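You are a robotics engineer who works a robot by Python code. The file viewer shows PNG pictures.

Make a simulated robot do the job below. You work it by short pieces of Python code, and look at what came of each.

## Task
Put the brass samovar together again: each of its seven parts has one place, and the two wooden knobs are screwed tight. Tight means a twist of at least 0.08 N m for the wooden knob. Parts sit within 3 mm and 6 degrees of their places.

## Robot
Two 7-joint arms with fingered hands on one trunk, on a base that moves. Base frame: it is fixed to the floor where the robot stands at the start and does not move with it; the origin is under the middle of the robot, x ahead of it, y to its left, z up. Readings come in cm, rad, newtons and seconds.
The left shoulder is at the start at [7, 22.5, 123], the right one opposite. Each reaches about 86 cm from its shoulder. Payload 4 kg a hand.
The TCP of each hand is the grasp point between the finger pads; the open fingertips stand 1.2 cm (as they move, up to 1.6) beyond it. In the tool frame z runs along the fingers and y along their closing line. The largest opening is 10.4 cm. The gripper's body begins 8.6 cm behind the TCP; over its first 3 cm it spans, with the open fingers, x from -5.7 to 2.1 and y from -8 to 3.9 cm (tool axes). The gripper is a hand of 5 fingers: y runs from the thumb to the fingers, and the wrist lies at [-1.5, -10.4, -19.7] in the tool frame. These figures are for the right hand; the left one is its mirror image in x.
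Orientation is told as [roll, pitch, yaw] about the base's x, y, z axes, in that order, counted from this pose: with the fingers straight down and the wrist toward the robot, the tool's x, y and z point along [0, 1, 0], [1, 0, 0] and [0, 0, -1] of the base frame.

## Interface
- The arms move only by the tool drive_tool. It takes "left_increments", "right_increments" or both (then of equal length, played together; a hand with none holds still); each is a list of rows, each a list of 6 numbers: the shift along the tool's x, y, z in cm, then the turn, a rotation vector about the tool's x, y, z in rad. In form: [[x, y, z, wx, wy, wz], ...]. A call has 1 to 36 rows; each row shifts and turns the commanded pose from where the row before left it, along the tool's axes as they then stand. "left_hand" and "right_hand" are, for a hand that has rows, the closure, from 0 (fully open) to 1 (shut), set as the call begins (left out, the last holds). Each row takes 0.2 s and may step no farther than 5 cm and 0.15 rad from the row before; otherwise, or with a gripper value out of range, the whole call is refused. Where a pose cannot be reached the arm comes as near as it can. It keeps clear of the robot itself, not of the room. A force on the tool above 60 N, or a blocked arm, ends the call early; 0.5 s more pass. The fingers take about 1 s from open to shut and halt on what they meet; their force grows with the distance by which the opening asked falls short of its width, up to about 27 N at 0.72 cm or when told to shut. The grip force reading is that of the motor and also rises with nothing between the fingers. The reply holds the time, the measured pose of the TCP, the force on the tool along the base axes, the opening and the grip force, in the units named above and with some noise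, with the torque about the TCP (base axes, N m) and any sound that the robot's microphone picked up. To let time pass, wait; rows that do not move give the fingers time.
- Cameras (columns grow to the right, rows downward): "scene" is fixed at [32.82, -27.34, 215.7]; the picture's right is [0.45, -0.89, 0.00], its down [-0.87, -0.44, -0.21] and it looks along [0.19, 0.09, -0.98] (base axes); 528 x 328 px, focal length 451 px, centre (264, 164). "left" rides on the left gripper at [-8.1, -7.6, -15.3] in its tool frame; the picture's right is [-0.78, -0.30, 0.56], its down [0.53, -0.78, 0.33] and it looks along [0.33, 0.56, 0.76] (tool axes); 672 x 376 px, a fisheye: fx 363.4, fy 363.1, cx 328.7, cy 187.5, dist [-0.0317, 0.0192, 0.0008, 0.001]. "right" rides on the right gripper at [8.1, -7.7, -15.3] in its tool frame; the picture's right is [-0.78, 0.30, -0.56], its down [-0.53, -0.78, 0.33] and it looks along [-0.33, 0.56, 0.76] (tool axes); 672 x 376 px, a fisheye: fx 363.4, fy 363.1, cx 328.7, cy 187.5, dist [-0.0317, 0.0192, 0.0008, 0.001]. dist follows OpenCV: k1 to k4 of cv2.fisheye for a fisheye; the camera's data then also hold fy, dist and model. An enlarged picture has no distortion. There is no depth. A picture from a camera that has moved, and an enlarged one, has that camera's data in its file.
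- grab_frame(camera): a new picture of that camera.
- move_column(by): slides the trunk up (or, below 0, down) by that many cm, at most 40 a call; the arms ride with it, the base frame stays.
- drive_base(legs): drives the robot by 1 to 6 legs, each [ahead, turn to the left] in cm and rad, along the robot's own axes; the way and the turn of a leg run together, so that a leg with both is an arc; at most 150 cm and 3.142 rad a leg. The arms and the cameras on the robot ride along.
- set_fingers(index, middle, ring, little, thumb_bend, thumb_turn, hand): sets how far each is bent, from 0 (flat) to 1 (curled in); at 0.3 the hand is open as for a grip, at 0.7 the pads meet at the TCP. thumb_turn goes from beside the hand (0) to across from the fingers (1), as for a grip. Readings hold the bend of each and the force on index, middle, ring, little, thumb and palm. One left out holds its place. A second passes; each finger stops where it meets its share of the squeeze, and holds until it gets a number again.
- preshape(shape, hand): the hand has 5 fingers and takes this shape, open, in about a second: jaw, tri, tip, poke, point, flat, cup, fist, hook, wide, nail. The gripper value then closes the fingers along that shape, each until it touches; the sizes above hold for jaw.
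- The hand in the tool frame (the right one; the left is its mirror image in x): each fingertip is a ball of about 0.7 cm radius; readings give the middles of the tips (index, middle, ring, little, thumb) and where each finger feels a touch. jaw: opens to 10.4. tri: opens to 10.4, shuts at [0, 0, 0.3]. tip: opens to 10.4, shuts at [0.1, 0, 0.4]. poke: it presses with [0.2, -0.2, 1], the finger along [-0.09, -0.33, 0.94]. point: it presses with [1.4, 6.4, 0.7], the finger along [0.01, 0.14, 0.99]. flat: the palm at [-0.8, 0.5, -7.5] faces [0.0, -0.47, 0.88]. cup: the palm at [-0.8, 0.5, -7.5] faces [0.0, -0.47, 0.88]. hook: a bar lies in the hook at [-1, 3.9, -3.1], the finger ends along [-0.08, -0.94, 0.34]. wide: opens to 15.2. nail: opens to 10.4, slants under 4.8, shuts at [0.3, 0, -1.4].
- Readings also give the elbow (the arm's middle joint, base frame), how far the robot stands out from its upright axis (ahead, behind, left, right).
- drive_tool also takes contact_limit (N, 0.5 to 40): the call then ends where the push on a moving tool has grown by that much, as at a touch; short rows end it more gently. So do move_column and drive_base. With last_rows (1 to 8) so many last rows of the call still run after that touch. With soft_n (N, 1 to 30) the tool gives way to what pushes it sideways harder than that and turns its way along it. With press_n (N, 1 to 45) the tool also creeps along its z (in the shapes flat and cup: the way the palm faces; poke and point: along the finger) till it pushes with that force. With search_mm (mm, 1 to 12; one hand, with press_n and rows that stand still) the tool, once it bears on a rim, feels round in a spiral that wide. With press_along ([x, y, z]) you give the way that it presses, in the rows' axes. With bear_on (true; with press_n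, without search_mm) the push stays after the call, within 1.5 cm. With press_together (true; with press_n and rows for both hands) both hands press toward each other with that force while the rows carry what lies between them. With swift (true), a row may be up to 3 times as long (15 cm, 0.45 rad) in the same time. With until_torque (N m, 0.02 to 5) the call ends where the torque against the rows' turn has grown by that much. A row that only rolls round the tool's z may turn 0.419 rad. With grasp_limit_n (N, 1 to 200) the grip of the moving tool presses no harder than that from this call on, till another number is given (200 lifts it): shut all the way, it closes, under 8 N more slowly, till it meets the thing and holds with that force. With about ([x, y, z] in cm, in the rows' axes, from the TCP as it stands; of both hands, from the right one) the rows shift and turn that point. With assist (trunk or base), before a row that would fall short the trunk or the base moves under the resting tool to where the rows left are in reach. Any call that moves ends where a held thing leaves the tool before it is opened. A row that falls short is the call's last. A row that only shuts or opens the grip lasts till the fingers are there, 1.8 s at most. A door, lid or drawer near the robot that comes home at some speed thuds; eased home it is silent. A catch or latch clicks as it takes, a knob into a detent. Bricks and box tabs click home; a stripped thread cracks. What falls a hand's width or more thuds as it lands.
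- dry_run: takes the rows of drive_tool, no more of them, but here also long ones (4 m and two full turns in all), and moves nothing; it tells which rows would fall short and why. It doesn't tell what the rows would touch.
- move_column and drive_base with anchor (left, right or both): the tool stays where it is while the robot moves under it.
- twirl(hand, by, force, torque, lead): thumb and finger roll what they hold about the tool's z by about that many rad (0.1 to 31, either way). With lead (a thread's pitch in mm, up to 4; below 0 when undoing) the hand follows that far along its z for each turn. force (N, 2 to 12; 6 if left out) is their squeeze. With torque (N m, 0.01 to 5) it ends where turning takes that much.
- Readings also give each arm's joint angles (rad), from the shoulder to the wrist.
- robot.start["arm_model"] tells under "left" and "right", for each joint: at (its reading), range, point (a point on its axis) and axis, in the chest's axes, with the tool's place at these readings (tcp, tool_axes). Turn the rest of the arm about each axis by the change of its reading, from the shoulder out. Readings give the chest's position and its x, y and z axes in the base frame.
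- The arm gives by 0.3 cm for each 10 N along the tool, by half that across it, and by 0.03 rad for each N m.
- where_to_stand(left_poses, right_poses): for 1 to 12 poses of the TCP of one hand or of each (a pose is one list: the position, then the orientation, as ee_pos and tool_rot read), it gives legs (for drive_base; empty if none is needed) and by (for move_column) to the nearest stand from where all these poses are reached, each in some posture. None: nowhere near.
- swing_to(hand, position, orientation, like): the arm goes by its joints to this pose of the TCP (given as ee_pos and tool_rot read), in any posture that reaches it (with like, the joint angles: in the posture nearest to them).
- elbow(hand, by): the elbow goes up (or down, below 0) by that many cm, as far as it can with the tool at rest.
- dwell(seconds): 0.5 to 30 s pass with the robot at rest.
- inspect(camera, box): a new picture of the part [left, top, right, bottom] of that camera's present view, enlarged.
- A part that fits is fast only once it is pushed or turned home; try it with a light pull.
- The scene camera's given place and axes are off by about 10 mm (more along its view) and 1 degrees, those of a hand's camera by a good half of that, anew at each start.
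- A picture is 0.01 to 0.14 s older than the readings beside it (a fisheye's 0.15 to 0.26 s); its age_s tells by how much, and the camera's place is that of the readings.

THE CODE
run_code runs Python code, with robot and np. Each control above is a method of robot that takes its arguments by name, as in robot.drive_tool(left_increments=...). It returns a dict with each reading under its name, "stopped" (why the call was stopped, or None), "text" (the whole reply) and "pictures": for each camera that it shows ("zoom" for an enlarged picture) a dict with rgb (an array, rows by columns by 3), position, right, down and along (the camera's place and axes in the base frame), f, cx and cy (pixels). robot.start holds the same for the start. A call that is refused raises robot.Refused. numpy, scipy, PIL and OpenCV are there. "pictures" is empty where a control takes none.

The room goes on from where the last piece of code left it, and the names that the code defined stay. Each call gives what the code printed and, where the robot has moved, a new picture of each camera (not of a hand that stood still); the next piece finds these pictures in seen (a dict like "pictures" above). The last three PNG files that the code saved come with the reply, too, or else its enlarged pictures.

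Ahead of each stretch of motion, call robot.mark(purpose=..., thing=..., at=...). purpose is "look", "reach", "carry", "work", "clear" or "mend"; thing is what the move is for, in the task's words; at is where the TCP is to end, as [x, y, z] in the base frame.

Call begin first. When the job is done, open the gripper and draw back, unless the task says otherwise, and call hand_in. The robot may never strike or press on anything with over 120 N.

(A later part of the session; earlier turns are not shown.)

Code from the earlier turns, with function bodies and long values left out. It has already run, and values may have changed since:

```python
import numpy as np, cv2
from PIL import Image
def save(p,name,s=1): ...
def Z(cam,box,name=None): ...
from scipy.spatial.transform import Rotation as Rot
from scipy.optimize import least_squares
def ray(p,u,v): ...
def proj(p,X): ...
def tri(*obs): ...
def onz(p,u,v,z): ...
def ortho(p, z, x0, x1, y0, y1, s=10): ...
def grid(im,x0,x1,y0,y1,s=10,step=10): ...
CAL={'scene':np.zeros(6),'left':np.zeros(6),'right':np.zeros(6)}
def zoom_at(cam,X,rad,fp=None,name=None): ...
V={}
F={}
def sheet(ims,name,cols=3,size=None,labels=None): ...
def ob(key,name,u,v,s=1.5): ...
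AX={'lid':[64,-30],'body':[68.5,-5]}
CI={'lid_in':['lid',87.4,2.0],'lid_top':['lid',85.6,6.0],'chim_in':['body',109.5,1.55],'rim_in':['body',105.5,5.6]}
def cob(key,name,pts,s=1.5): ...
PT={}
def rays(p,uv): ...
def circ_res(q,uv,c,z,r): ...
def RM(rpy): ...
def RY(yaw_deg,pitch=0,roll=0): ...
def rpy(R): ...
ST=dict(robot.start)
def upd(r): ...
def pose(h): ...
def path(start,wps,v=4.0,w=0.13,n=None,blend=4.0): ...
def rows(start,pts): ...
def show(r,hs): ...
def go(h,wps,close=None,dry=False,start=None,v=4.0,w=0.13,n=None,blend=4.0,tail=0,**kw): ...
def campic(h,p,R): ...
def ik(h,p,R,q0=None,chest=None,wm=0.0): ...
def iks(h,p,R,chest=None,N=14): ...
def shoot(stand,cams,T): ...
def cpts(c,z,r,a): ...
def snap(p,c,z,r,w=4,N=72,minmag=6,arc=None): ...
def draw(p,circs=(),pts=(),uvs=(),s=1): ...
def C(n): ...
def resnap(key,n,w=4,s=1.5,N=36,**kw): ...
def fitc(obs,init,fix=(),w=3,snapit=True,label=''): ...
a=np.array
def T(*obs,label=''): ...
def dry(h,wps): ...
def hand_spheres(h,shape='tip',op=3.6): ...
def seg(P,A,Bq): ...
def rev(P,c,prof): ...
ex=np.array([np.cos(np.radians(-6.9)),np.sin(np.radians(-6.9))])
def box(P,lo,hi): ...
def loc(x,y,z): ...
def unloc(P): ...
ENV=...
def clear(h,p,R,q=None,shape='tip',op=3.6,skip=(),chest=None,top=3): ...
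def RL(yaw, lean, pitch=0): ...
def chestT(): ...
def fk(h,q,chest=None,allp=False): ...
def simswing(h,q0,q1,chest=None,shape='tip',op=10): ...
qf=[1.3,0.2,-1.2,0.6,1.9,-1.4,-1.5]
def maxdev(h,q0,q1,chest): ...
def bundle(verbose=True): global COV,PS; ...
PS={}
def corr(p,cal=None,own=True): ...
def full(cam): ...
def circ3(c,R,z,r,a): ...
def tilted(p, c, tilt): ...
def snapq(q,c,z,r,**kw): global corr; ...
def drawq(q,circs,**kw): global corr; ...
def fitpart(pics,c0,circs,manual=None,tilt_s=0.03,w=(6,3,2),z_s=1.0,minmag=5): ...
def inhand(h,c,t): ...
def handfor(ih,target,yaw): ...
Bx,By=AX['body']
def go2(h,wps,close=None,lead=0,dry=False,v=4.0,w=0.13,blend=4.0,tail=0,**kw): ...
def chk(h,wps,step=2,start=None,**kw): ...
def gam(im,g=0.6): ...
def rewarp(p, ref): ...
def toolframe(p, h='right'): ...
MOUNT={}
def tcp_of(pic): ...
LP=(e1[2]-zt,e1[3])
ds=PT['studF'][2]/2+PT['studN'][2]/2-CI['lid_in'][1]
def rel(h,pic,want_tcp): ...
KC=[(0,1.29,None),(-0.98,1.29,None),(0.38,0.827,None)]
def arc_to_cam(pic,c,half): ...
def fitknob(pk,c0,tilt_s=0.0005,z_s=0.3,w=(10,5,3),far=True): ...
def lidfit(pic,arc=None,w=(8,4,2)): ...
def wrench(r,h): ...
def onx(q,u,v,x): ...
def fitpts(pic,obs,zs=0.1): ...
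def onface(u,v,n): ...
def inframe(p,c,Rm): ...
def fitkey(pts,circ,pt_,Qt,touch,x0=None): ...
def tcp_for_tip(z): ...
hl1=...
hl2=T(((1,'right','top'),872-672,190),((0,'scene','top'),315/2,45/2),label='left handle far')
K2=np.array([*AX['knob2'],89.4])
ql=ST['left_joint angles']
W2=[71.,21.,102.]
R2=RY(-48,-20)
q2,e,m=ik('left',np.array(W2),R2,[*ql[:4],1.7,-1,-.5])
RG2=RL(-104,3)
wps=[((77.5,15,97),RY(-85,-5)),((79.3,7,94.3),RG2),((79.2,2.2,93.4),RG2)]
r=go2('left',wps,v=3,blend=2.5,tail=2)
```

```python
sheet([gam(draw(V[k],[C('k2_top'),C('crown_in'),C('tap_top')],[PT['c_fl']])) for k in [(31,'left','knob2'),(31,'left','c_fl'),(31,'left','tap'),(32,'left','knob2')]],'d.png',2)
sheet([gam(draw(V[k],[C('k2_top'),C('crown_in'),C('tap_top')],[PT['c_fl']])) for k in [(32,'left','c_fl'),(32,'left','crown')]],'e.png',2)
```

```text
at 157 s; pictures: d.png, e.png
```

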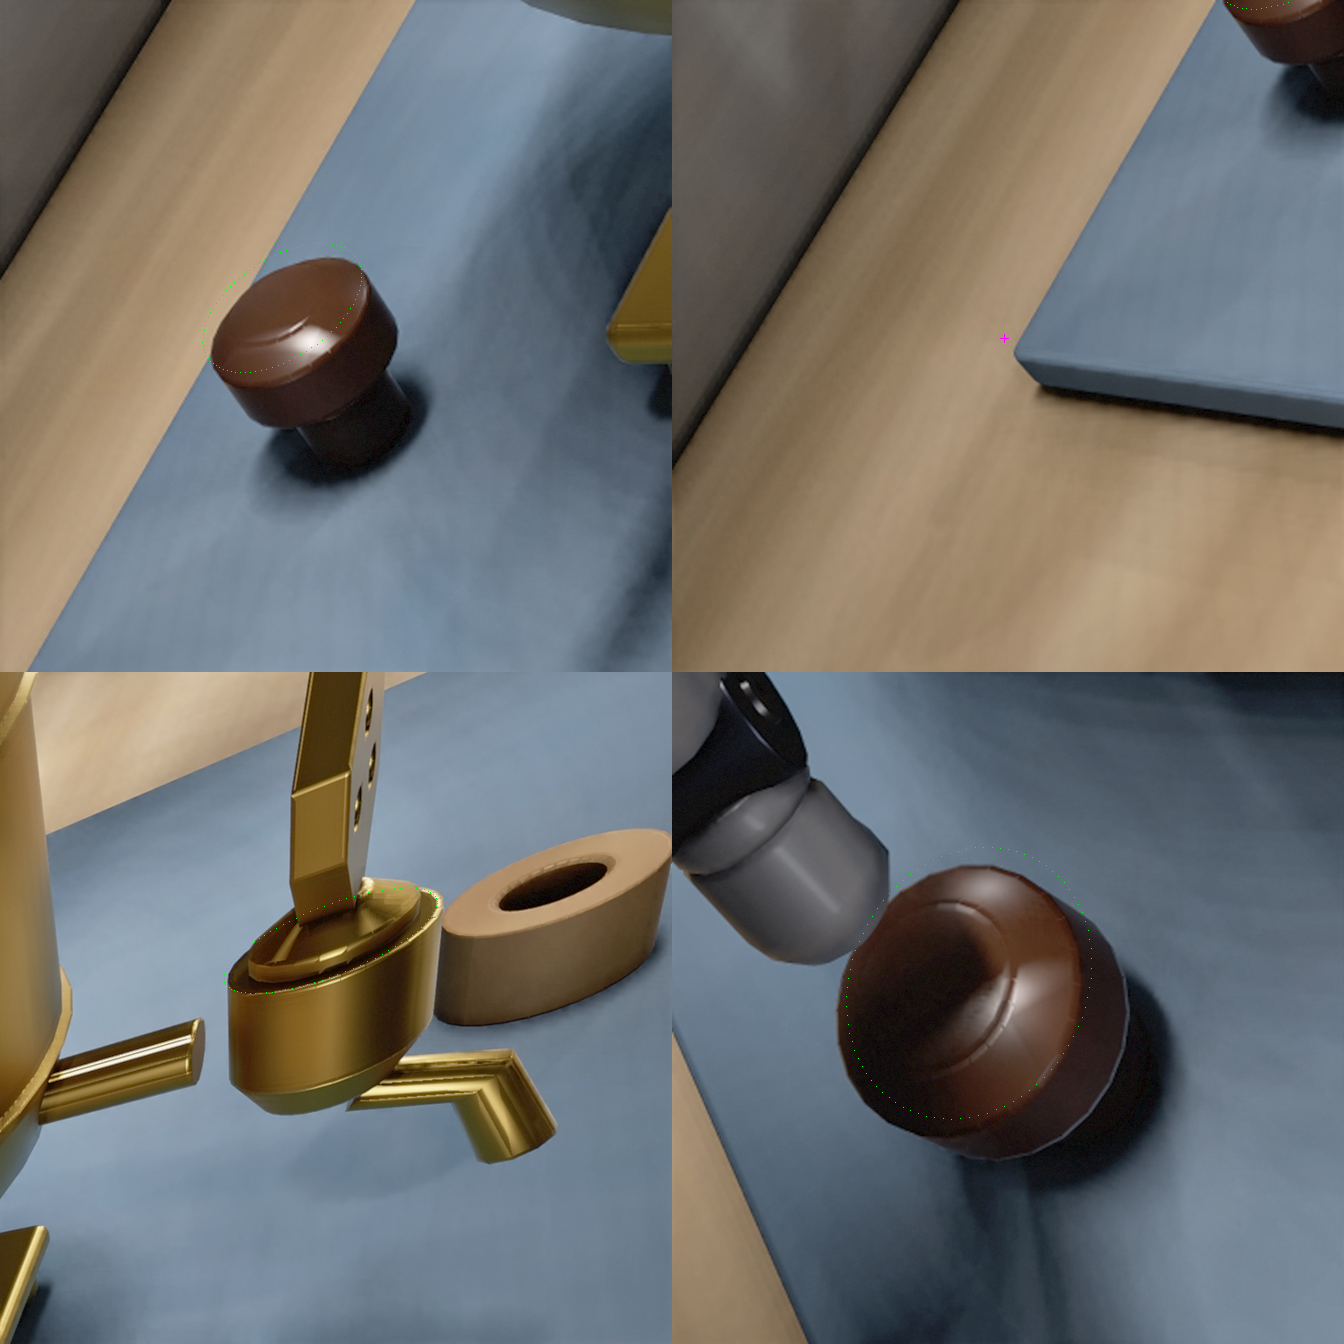

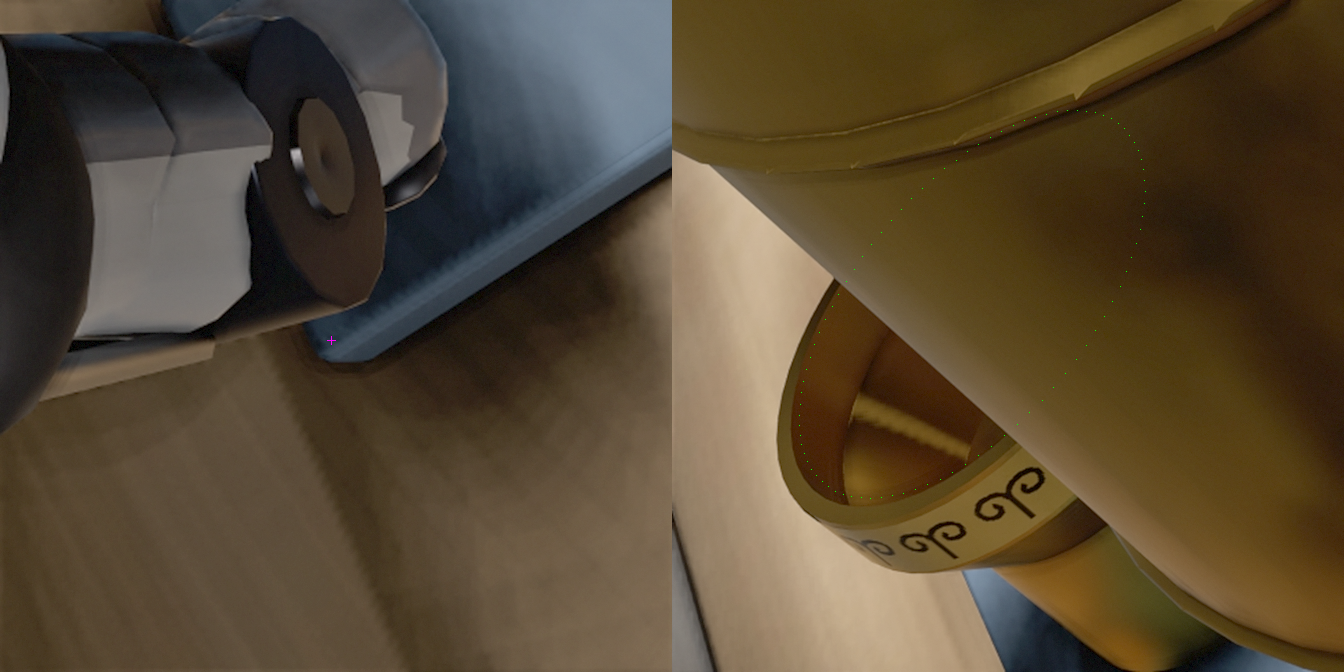

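```python
POSE_S=np.array([.002]*3+[.07]*3)
cob((31,'left','knob2'),'k2_top',[(211,355),(260,277),(335,258),(368,290),(330,350),(255,387)],3)
ob((31,'left','c_fl'),'c_fl',1012-672,352,4);ob((32,'left','c_fl'),'c_fl',324,362,5)
cob((32,'left','knob2'),'k2_top',a([(838,1015),(975,866),(1083,980),(945,1136),(890,900),(1040,1080)])-672,2)
cob((32,'left','crown'),'crown_in',a([(793,430),(850,505),(940,485),(830,300)])-[672,0],3)
cob((31,'left','tap'),'tap_top',a([(228,980),(265,994),(350,975),(441,905),(425,889)])-[0,672],4)
cob((16,'right','knob'),'k1_top',[(265,290),(390,148),(528,300),(400,450),(310,178),(490,410)],2)
bundle(0);print({k:v.round(4) for k,v in CAL.items()});print(AX['knob2'],CI['k2_top'],AX['body'],CI['chim_in'],{k:v.round(3) for k,v in PS.items() if k[0]=='left'})
pk=V[32,'left','knob2'];kt=fitc([(pk,a([(838,1015),(975,866),(1083,980),(945,1136),(890,900),(1040,1080)])-672)],[*AX['knob2'],CI['k2_top'][1],1.3],fix=(2,),label='knob2')
def tcp_of(pic):
    h=pic['cam'];q=dict(pic)
    d=PS.get((h,pic.get('stand',0)))
    if d is not None: q=corr(pic,{h:d})
    Rc=np.stack([q['right'],q['down'],q['along']],1);U,_,Vt=np.linalg.svd(Rc@MOUNT[h][1].T);Q=U@Vt
    return q['position']-Q@MOUNT[h][0],Q
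print(tcp_of(pk)[0],pose('left')[0])
g=rel('left',pk,np.array([kt[0],kt[1],kt[2]-0.48])-RG2@np.array([0,0,0.38]));print(g)
for z in (2.8,1.5,0): print(clear('left',g+[0,0,z],RG2,op=3.9,top=4))
```

```text
{'scene': array([-0.002, -0.007, -0.031, -0.345,  0.204,  1.159]), 'left': array([-0.01 ,  0.006,  0.001, -0.095, -0.351, -0.001]), 'right': array([-0.001, -0.007, -0.003, -0.034, -0.451,  0.588])}
[78.845 -0.18 ] ['knob2', np.float64(89.75367229388462), np.float64(1.2887046097937875)] [67.731 -4.754] ['body', np.float64(110.93896351612588), np.float64(1.6809738311371933)] {('left', 0): array([-0.002,  0.001, -0.001, -0.008, -0.017, -0.024]), ('left', 1): array([ 0.001, -0.001, -0.   ,  0.071,  0.123, -0.25 ]), ('left', 3): array([-0.001, -0.   ,  0.001,  0.   ,  0.042,  0.012]), ('left', 31): array([ 0.001, -0.002,  0.   , -0.032, -0.028,  0.015]), ('left', 32): array([ 0.   ,  0.001,  0.   ,  0.033, -0.012,  0.01 ])}
knob2 [78.852 -0.169 89.754  1.291] rms 0.76 n 66
[79.16   2.886 93.46 ] [79.26  2.78 93.48]
[78.971 -0.28  89.673]
[(1.3, 'body', 'finger'), (3.3, 'hL', 'cam'), (3.3, 'wall', 'wrist'), (4.7, 'plate', 'finger')]
[(1.3, 'body', 'finger'), (2.5, 'hL', 'cam'), (3.3, 'wall', 'wrist'), (4.1, 'plate', 'finger')]
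[(1.5, 'body', 'finger'), (1.9, 'hL', 'cam'), (2.7, 'table', 'finger'), (3.3, 'wall', 'wrist')]
at 157 s; pictures: none, as the robot has not moved
```

```python
robot.mark(purpose='reach',thing='wooden knob',at=g.tolist())
r=go2('left',[(g+[0,0.15,3.0],RG2),(g,RG2)],close=0.61,v=0.9,blend=0.5,tail=2,contact_limit=4);print(r['left_fingertips'])
shoot(33,['left'],{'knob':((*AX['knob2'],89.2),2.5)})
pk=V[33,'left','knob'];pt_,Qt=tcp_of(pk)
c,t=fitpart([pk],[kt[0],kt[1],kt[2]],[(0,1.29,None)],tilt_s=0.0005,w=(16,6,3),z_s=0.002);print('in hand',Qt.T@(c-pt_))
Image.fromarray(gam(drawq(tilted(pk,c,t),[((0,0),z,r) for z,r,_ in KC],s=1.5))).save('a.png')
```

```text
t 160.1 stopped: None
left pos [78.81, -0.2, 89.61] rot [  -3.09    0.23 -103.99] F [0.8, 0.4, -0.4] M [-0.02, 0.0, 0.0] open 4.11 grip 0.1 ff [0.1, 0.0, 0.0, 0.0, 0.0, 0.0]
   q [1.262, 0.365, -1.358, 0.733, 1.95, -1.304, -1.368] elbow [57.01, 24.2, 114.4] chest z 123.54
  > left joints allow a turn about the tool's z of: [0.175, -3.491]
[[-0.04, 2.75, 0.44], [0.87, -0.43, -4.66], [2.46, -0.7, -5.54], [3.65, -0.77, -6.21], [-0.05, -2.77, 0.32]]
[(33, 'left', 'knob')]
part at [78.766 -0.192 89.755] tilt deg [-0.023 -0.013] rms 1.34 n 47 sd [0.003 0.003 0.003] [0.041 0.033]
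in hand [ 0.077  0.121 -0.015]
at 160 s; pictures: scene, left, a.png
```

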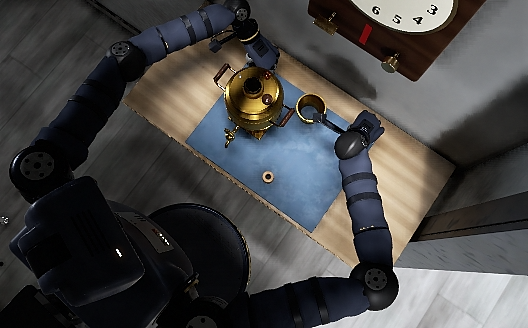

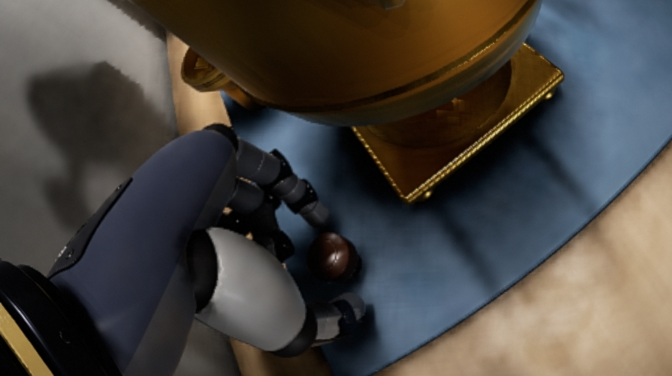

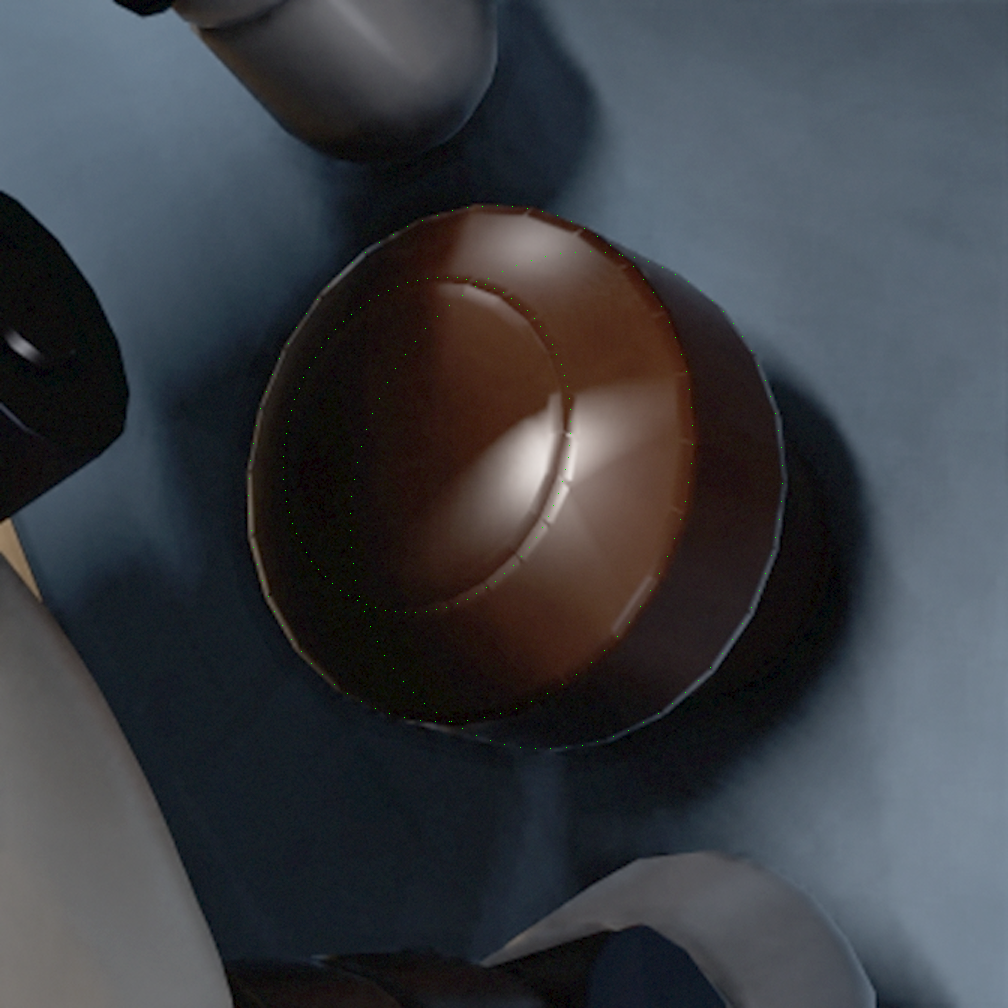

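```python
r=upd(robot.drive_tool(left_increments=[[0.03,0.05,0,0,0,0]]+[[0]*6]*4,left_hand=1.0,grasp_limit_n=8));show(r,['left']);print(r['left_fingertips'],r['left_touch'])
shoot(34,['left'],{'knob':((*AX['knob2'],89.2),2.5)})
pk=V[34,'left','knob'];pt_,Qt=tcp_of(pk)
c,t=fitpart([pk],c,[(0,1.29,None)],tilt_s=0.0005,w=(10,5,3),z_s=0.002);ih34=Qt.T@(c-pt_);print('in hand',ih34,'axis',Qt.T@[0,0,1])
N34=Qt.T@[0,0,1]
Image.fromarray(gam(drawq(tilted(pk,c,t),[((0,0),z,r) for z,r,_ in KC],s=1.5))).save('a.png')
SL=onz(corr(V[25,'scene','lidtop']),370/2,177/2,109.05);print('left stud',SL)
p,R=pose('left');RS=RL(-15,3)
tgt=np.array([SL[0],SL[1],113.7])-RS@[ih34[0],ih34[1],0]
wps=[(p+[0.1,0.2,3],R),((79.2,7,96.5),RL(-101,3)),((77.5,12,106),RL(-82,3)),((73,8,114.5),RL(-48,3)),(tgt+[0.1,0.6,1.0],RS),(tgt,RS)]
go2('left',wps,dry=True,v=3.2,blend=2);dry('left',wps+[(tgt-[0,0,3.4],RS),(tgt-[0,0,3.4],RL(-45,3))])
for pp_,R_ in path((p,R),wps,v=3.2,blend=2)[::2]:
    kb_=np.array([pp_-[0,0,2.0]]);print(pp_.round(1),clear('left',pp_,R_,op=2.6,skip=('table',),top=2),min((round(float(f(kb_)[0])-1.3,1),n) for n,f in ENV.items() if n!='table'))
```

```text
t 162.5 stopped: None
left pos [79.03, -0.33, 89.66] rot [  -3.09    0.23 -103.99] F [-0.5, -0.4, 1.3] M [-0.01, 0.01, 0.04] open 2.39 grip 8.1 ff [6.5, 0.0, 0.0, 0.0, 6.5, 0.0]
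   q [1.264, 0.36, -1.356, 0.724, 1.95, -1.306, -1.372] elbow [57.31, 23.93, 114.27] chest z 123.54
  > left joints allow a turn about the tool's z of: [0.175, -3.316]
[[-0.04, 1.93, 0.22], [0.9, -0.34, -5.76], [2.54, -0.55, -6.34], [3.69, -0.62, -7.07], [-0.02, -1.74, 0.3]] [[-0.09, 1.38, 0.37], None, None, None, [0.06, -1.05, 0.29]]
[(34, 'left', 'knob')]
part at [78.772 -0.282 89.755] tilt deg [ 0.01  -0.002] rms 1.65 n 43 sd [0.004 0.004 0.002] [0.031 0.029]
in hand [ 0.017  0.266 -0.022] axis [-0.057 -0.004 -0.998]
left stud [ 69.158  -0.001 109.05 ]
19 rows: every row is in reach
every row is in reach
left fingertips at the last pose, as now bent (base frame): [[70.0, -1.1, 110.1], [69.3, 1.3, 116.1], [70.3, 2.6, 116.6], [71.1, 3.5, 117.2], [67.5, 1.4, 110.1]]
[79.1 -0.3 90.7] [(1.6, 'body', 'finger'), (2.3, 'hL', 'cam')] (3.8, 'plate')
[79.2  2.6 94.1] [(2.1, 'body', 'finger'), (3.6, 'wall', 'wrist')] (5.2, 'plate')
[79.   7.5 97.5] [(4.5, 'body', 'finger'), (4.7, 'hL', 'finger')] (7.6, 'body')
[ 78.1  10.3 102.8] [(4.7, 'hL', 'finger'), (6.5, 'body', 'finger')] (6.9, 'hL')
[ 76.7  11.3 107.4] [(5.5, 'hL', 'finger'), (7.7, 'wall', 'curled')] (5.7, 'hL')
[ 74.9   9.7 111. ] [(5.8, 'hL', 'finger'), (8.1, 'body', 'finger')] (4.6, 'hL')
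[ 73.    7.8 114.2] [(7.7, 'hL', 'finger'), (8.1, 'body', 'finger')] (5.7, 'hL')
[ 71.3   4.8 114.6] [(6.5, 'body', 'finger'), (7.5, 'chimney', 'finger')] (4.9, 'body')
[ 69.5   1.6 114.7] [(4.8, 'chimney', 'finger'), (5.4, 'body', 'finger')] (3.3, 'body')
[ 68.9   0.1 113.7] [(3.0, 'chimney', 'finger'), (4.4, 'body', 'finger')] (1.5, 'chimney')
at 163 s; pictures: scene, left, a.png
```

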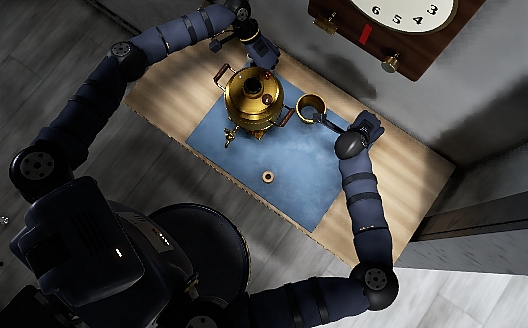

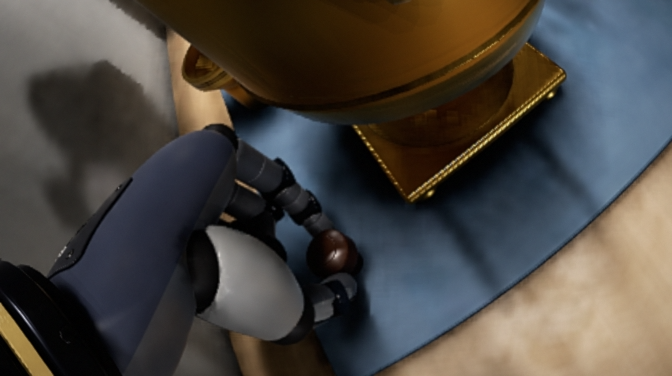

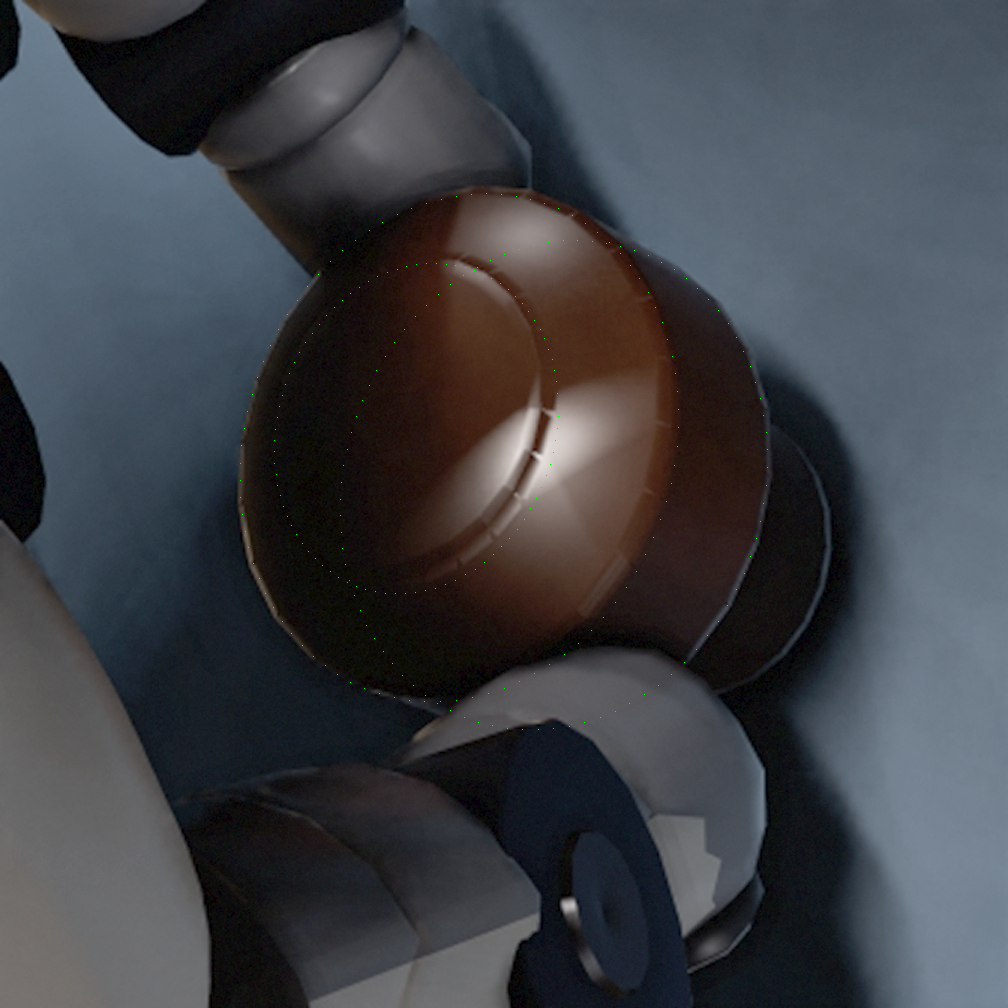

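```python
robot.mark(purpose='carry',thing='wooden knob',at=[float(SL[0]),float(SL[1]),110.7])
r=go2('left',wps,v=3.2,blend=2,tail=2);print(r['left_fingertips'],r['left_touch'])
p,R=pose('left')
shoot(35,['left'],{'knob':(p-[0,0,2],3),'lid':((Bx,By+2,109),7.5)})
Image.fromarray(gam(draw(V[35,'left','knob'],[],[SL],s=1.5))).save('a.png')
sheet([gam(rewarp(V[34,'left','knob'],V[35,'left','knob'])),gam(draw(V[35,'left','lid'],[C('chim_in'),(AX['body'],108.0,5.8)],[SL]))],'b.png',2)
```

```text
t 166.8 stopped: None
left pos [68.76, 0.15, 113.74] rot [ -2.92  -0.11 -15.24] F [0.6, 0.1, -0.3] M [0.02, -0.03, 0.0] open 2.27 grip 8.0 ff [6.5, 0.0, 0.1, 0.0, 6.5, 0.1]
   q [1.782, 0.738, -1.501, 1.981, 1.215, -1.422, 1.225] elbow [54.08, 35.45, 128.81] chest z 123.22
  > left joints allow a turn about the tool's z of: [3.491, -2.443]
[[0.02, 1.92, 0.38], [0.86, -0.14, -5.91], [2.46, -0.45, -6.52], [3.69, -0.62, -7.07], [-0.02, -1.74, 0.3]] [[0.08, 1.39, 0.27], None, None, None, [0.0, -1.12, 0.22]]
[(35, 'left', 'knob'), (35, 'left', 'lid')]
at 167 s; pictures: scene, left, a.png, b.png
```

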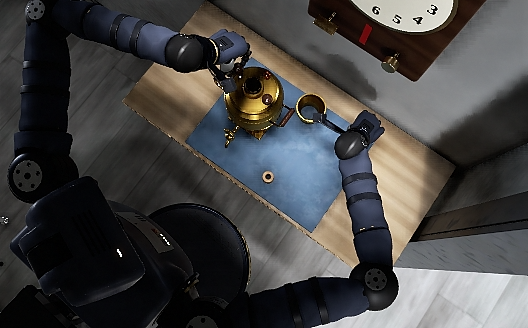

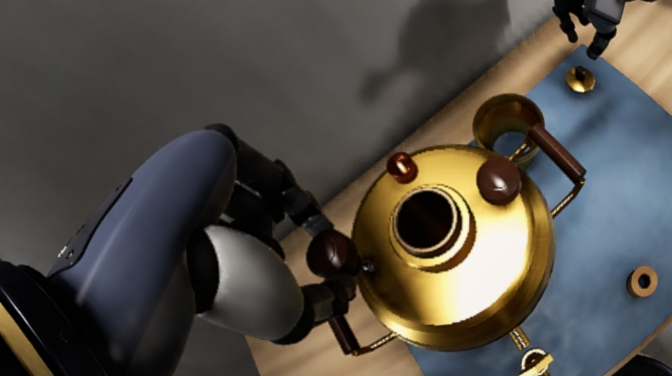

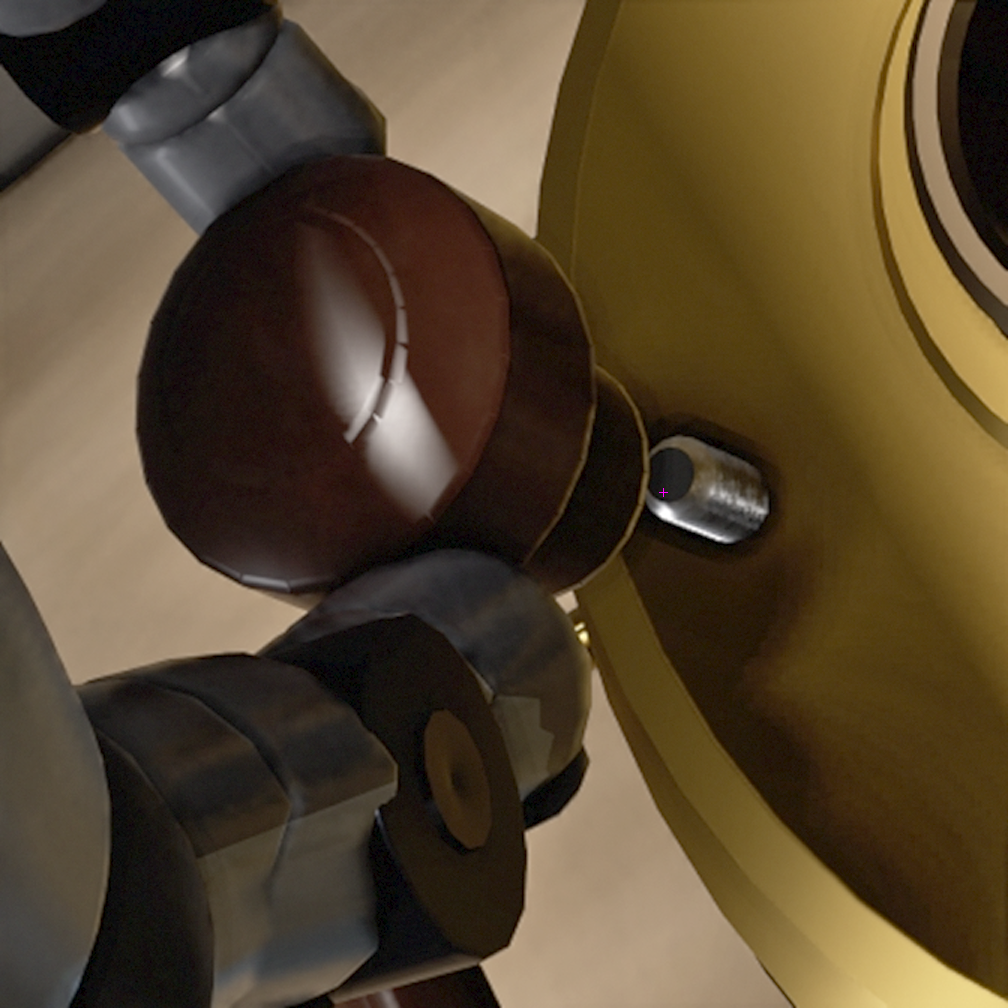

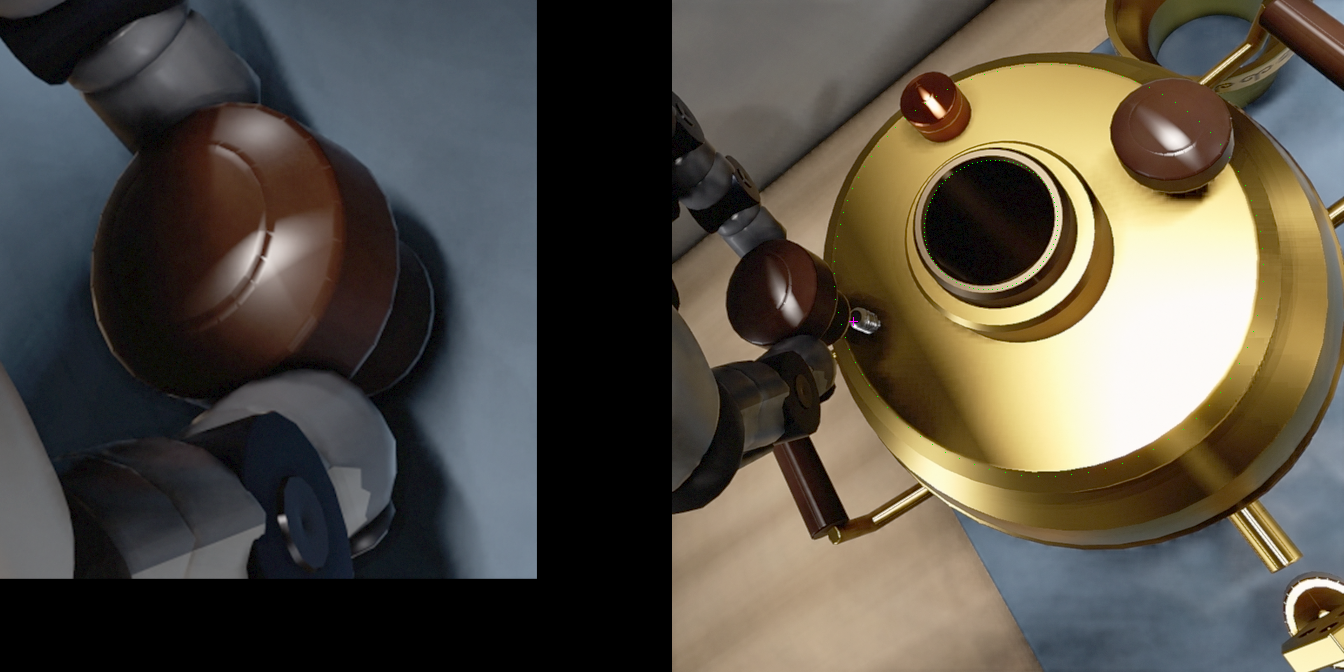

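```python
def fitheld(pic,man,ymid,zp=-0.45,tilt_s=0.3,extra=None):
    pt_,Qt=tcp_of(pic)
    def f(x):
        q=tilted(pic,x[:3],x[3:5]);Rm=Rot.from_rotvec([*x[3:5],0]).as_matrix()
        out=[circ_res(q,np.array(uv,float),(0,0),x[5] if z is None else z,x[6] if r is None else r) for z,r,uv in man]
        out.append([((Qt.T@(x[:3]+Rm@[0,0,zp]-pt_))[1]-ymid)/0.02]);out.append(x[3:5]/tilt_s);out.append([(x[5]+2.5)/1,(x[6]-.78)/.1])
        return np.concatenate(out)
    r=least_squares(f,np.array([*pt_,0,0,-2.5,.78]));x=r.x
    sd=np.sqrt(np.diag(np.linalg.pinv(r.jac.T@r.jac)))
    print('at',x[:3],'tilt',np.degrees(x[3:5]),'+-',np.degrees(sd[3:5]),'free',x[5:],'rms %.2f'%np.sqrt((r.fun**2).mean()),'in hand',Qt.T@(x[:3]-pt_));return x
x19=fitheld(V[19,'right','knob'],[(0,1.29,a([(505,400),(560,240),(665,194),(878,450),(735,643),(810,265),(835,580),(545,540)])/1.5),(-0.98,1.29,a([(417,420),(440,530),(480,597),(455,305)])/1.5),(None,None,a([(364,490),(395,570),(440,602),(385,405)])/1.5)],0.05,tilt_s=0.003)
pk=V[35,'left','knob']
x=fitheld(pk,[(0,1.29,a([(137,415),(175,275),(355,154),(470,205),(510,330),(478,440),(290,593),(195,558),(240,205)])/1.5),(-0.98,1.29,a([(595,390),(572,490),(530,555),(572,290)])/1.5),(x19[5],x19[6],a([(648,470),(620,550),(575,590),(630,400),(600,369)])/1.5)],0.12)
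Rm=Rot.from_rotvec([*x[3:5],0]).as_matrix();foot=x[:3]+Rm@[0,0,x19[5]]
cl=lidfit(V[35,'left','lid'],(-20,250))
st2=onz(corr(pk),670/1.5,474/1.5,cl[2]+ds);print('stud',st2,np.linalg.norm(st2[:2]-cl[:2]),'foot',foot,'to go',st2-foot)
Image.fromarray(gam(drawq(tilted(pk,x[:3],x[3:5]),[((0,0),z,r) for z,r,_ in KC]+[((0,0),*x19[5:])],s=1.5))).save('a.png')
```

```text
at [ 67.022  -9.413 113.838] tilt [-0.165  0.21 ] +- [0.149 0.142] free [-2.621  0.772] rms 0.84 in hand [-0.016  0.072  0.029]
at [ 68.917  -0.035 114.071] tilt [0.392 4.88 ] +- [0.164 0.183] free [-2.5   0.78] rms 1.82 in hand [-0.053  0.247 -0.195]
part at [ 67.873  -4.763 109.976] tilt deg [-0.006 -0.014] rms 0.78 n 49 sd [0.007 0.009 0.025] [0.058 0.059]
stud [ 69.212  -0.129 109.086] 4.822976090540048 foot [ 68.694  -0.017 111.459] to go [ 0.518 -0.113 -2.373]
at 167 s; pictures: a.png
```

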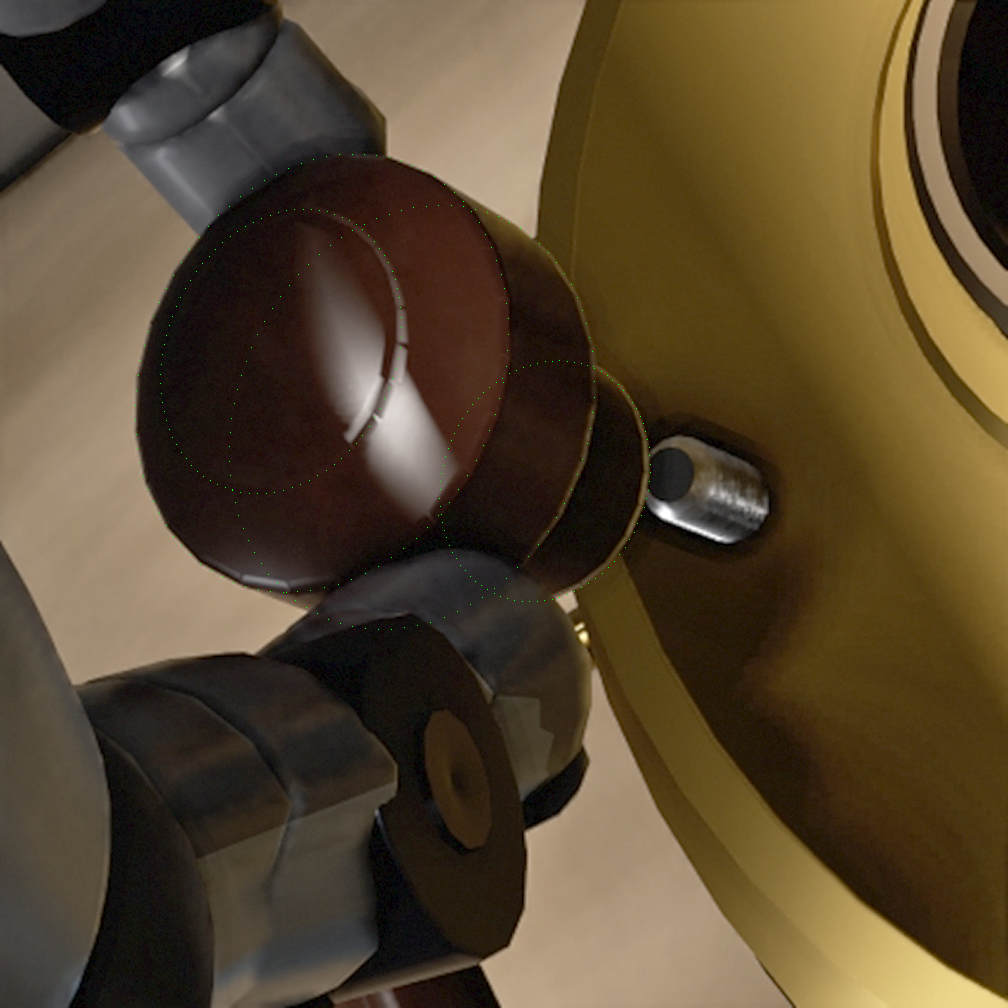

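```python
man=[(0,1.29,a([(137,415),(175,275),(355,154),(470,205),(510,330),(478,440),(290,593),(195,558),(240,205)])/1.5),(-0.98,1.29,a([(595,390),(572,490),(530,555),(572,290)])/1.5),(x19[5],x19[6],a([(648,470),(620,550),(575,590),(630,400),(600,369)])/1.5)]
for ym in (0.2,0.3,0.4):
    xx=fitheld(pk,man,ym)
x=fitheld(pk,man,0.22)
Rm=Rot.from_rotvec([*x[3:5],0]).as_matrix();foot=x[:3]+Rm@[0,0,x19[5]];print('to go',st2-foot)
p,R=pose('left');pt_,Qt=tcp_of(pk);dpic=pt_-p
dR=Rm.T;R2=dR@R;arm=dR@(foot-pt_)
def tcp_for_foot(z): return np.array([st2[0],st2[1],z])-arm-dpic
half=Rot.from_rotvec([-x[3]/2,-x[4]/2,0]).as_matrix()
pts=[((p+tcp_for_foot(110.7))/2,half@R),(tcp_for_foot(110.7),R2),(tcp_for_foot(110.2),R2),(tcp_for_foot(109.75),R2)]
print(pts[-1][0],np.degrees(rpy(R2)))
r=upd(robot.drive_tool(left_increments=rows((p,R),pts)+[[0]*6]));show(r,['left'])
p,R=pose('left')
shoot(36,['left'],{'knob':(p-[0,0,2],3),'lid':((Bx,By+2,109),7.5)})
cl6=lidfit(V[36,'left','lid'],(-20,250));pt6,Qt6=tcp_of(V[36,'left','knob'])
foot6=pt6+Qt6@Qt.T@(foot-pt_);print('to go',(st2-cl+cl6)-foot6)
sheet([gam(rewarp(V[35,'left','knob'],V[36,'left','knob'])),gam(draw(V[36,'left','knob'],[((st2-cl+cl6)[:2],cl6[2]+ds-1.05,.3),(foot6[:2],foot6[2],x19[6])]))],'b.png',2)
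```

```text
at [ 68.946  -0.02  114.018] tilt [0.368 4.909] +- [0.165 0.184] free [-2.5   0.78] rms 1.50 in hand [-0.029  0.271 -0.144]
at [ 68.983  -0.002 113.952] tilt [0.338 4.945] +- [0.166 0.185] free [-2.5   0.78] rms 1.51 in hand [ 0.001  0.302 -0.079]
at [ 69.02    0.016 113.885] tilt [0.307 4.982] +- [0.166 0.186] free [-2.5   0.78] rms 1.96 in hand [ 0.032  0.333 -0.013]
at [ 68.954  -0.017 114.005] tilt [0.362 4.916] +- [0.165 0.184] free [-2.5   0.78] rms 1.46 in hand [-0.023  0.277 -0.131]
to go [ 0.483 -0.129 -2.307]
[ 69.031   0.036 112.083] [ -1.977  -4.952 -15.283]
t 168.2 stopped: None
left pos [68.94, -0.01, 112.11] rot [ -2.01  -4.98 -15.24] F [-0.9, 1.0, 0.1] M [0.02, 0.01, 0.0] open 2.28 grip 8.2 ff [6.2, 0.1, 0.1, 0.0, 6.3, 0.0]
   q [1.747, 0.757, -1.529, 2.056, 1.072, -1.396, 1.295] elbow [54.46, 36.16, 127.8] chest z 123.22
  > left joints allow a turn about the tool's z of: [3.84, -2.443]
[(36, 'left', 'knob'), (36, 'left', 'lid')]
part at [ 67.663  -4.778 109.854] tilt deg [ 0.004 -0.027] rms 0.72 n 46 sd [0.007 0.008 0.025] [0.057 0.065]
to go [-0.023 -0.106 -0.687]
at 168 s; pictures: scene, left, b.png
```

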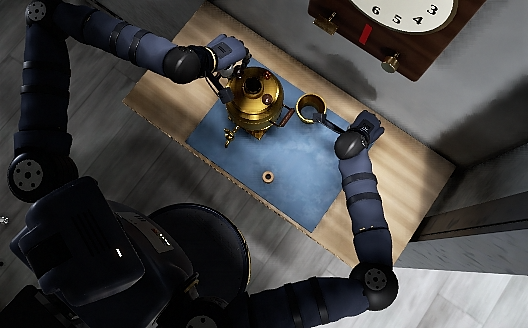

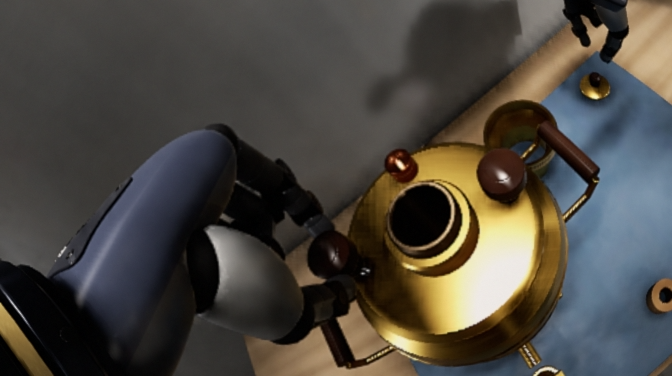

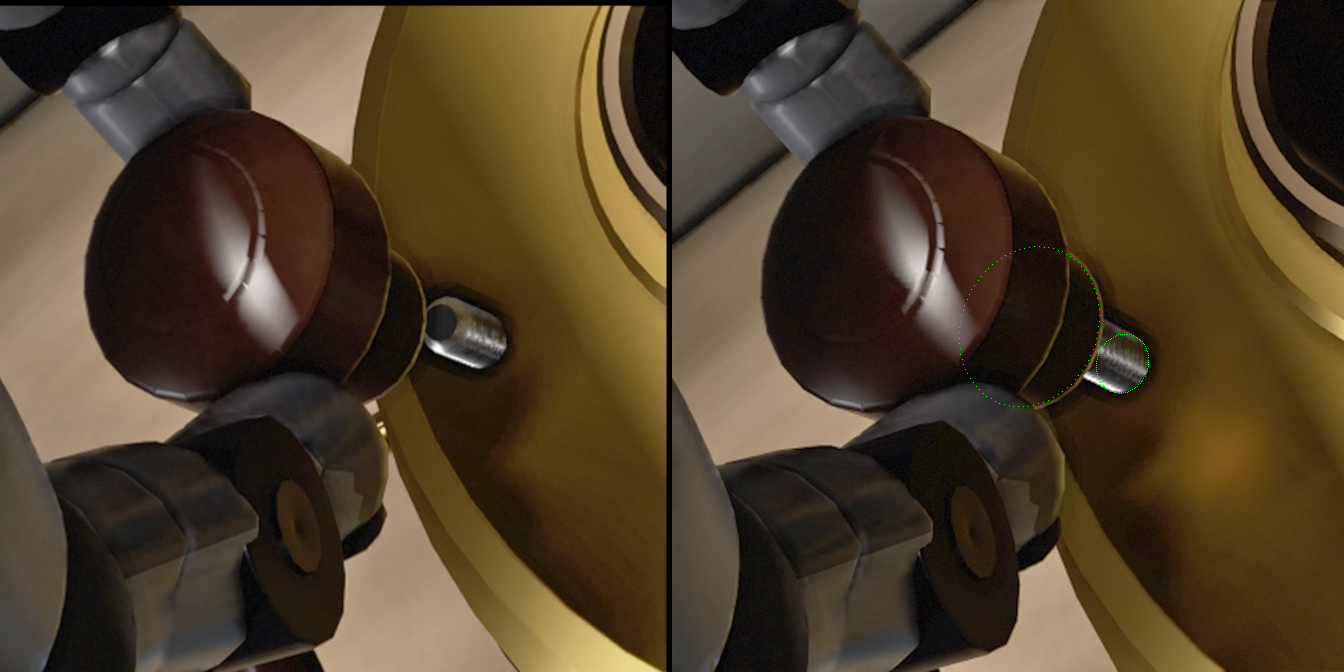

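```python
p,R=pose('left');d=np.array([-0.01,-0.09,0])
pts=[(p+d+[0,0,-0.15],R)]+[(p+d+[0,0,-0.15-0.2*k],R) for k in range(1,11)]
r=upd(robot.drive_tool(left_increments=rows((p,R),pts),contact_limit=2.5));show(r,['left']);print(r['left_fingertips'],r['left_touch'])
p,R=pose('left')
shoot(37,['left'],{'knob':(p-[0,0,1.2],3),'lid':((Bx,By+2,109),7.5)})
cl7=lidfit(V[37,'left','lid'],(-20,250));pt7,Qt7=tcp_of(V[37,'left','knob'])
foot7=pt7+Qt7@Qt.T@(foot-pt_);print('stud top minus foot',(st2-cl+cl7)-foot7)
sheet([gam(rewarp(V[36,'left','knob'],V[37,'left','knob'])),gam(draw(V[37,'left','knob'],[((st2-cl+cl7)[:2],cl7[2]+LP[0],x19[6])]))],'b.png',2)
```

```text
t 170.7 stopped: stopped in row 10 (left hand): the force on the tool changed by as much as was asked; the commanded pose now lies on the row's line, as far along as the tool got
left pos [69.0, 0.02, 110.51] rot [ -2.01  -4.87 -15.24] F [0.1, -0.3, 0.7] M [-0.02, 0.01, -0.01] open 2.34 grip 7.9 ff [7.2, 0.0, 0.0, 0.0, 7.4, 0.0]
   q [1.717, 0.759, -1.557, 2.065, 1.026, -1.37, 1.316] elbow [53.98, 36.32, 127.31] chest z 123.7
  > left joints allow a turn about the tool's z of: [3.84, -2.443]
  > stopped in row 10 (left hand): the force on the tool changed by as much as was asked; the commanded pose now lies on the row's line, as far along as the tool got
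[[-0.12, 1.8, 0.42], [0.86, -0.14, -5.91], [2.47, -0.43, -6.57], [3.73, -0.63, -7.03], [-0.02, -1.74, 0.3]] [[-0.13, 1.46, 0.28], None, None, None, [0.0, -1.06, 0.39]]
[(37, 'left', 'knob'), (37, 'left', 'lid')]
part at [ 67.653  -4.823 110.277] tilt deg [-0.001 -0.021] rms 0.81 n 30 sd [0.01  0.013 0.044] [0.057 0.063]
stud top minus foot [-0.127 -0.055  1.136]
at 171 s; pictures: scene, left, b.png
```

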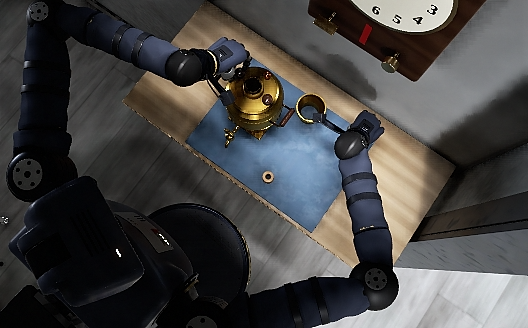

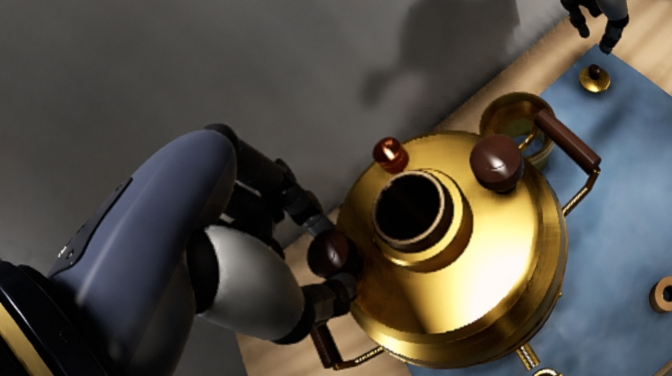

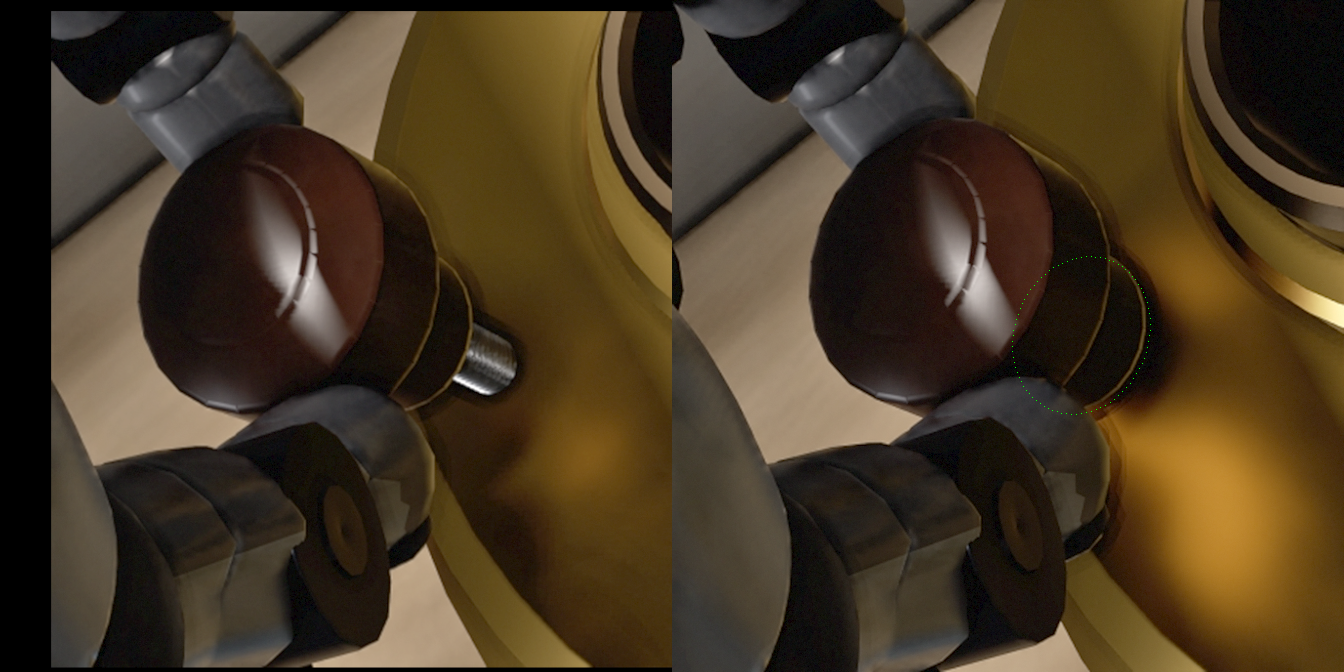

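```python
robot.mark(purpose='work',thing='wooden knob',at=[69.0,0.02,110.25])
r=upd(robot.twirl(hand='left',by=19,force=8,torque=0.05,lead=1.0));show(r,['left']);print(r['left_fingertips'],r.get('left_touch'))
p,R=pose('left')
shoot(38,['left'],{'knob':(p-[0,0,1.0],3),'lid':((Bx,By+2,109),7.5)})
cl=lidfit(V[38,'left','lid'],(90,260),w=(12,6,3,2))
Image.fromarray(gam(draw(V[38,'left','knob'],s=1.5))).save('a.png')
Image.fromarray(gam(draw(V[38,'left','lid'],[(cl[:2],cl[2]+LP[0],LP[1]),(cl[:2],cl[2]+1.0,1.68)],s=1.5))).save('b.png')
```

```text
t 206.8 stopped: the twist at the wrist rose to the torque asked for
left pos [68.99, -0.0, 110.34] rot [ -2.01  -4.87 -15.24] F [-0.5, 0.0, -0.7] M [0.01, 0.01, 0.0] open 3.03 grip 0.0 ff [0.3, 0.0, 0.0, 0.0, 0.1, 0.1]
   q [1.712, 0.757, -1.559, 2.065, 1.019, -1.368, 1.319] elbow [54.62, 36.1, 127.19] chest z 123.7
  > fingers rolled: 13.16
  > strokes: 18
  > stopped: the twist at the wrist rose to the torque asked for
[[-0.55, 2.26, 0.47], [0.93, -0.37, -5.1], [2.53, -0.5, -5.88], [3.64, -0.7, -6.56], [0.47, -2.11, 0.28]] [[-0.3, 1.63, 0.38], None, None, None, None]
[(38, 'left', 'knob'), (38, 'left', 'lid')]
part at [ 67.668  -4.583 109.935] tilt deg [0.005 0.001] rms 0.59 n 44 sd [0.008 0.008 0.044] [0.057 0.057]
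at 207 s; pictures: scene, left, a.png, b.png
```

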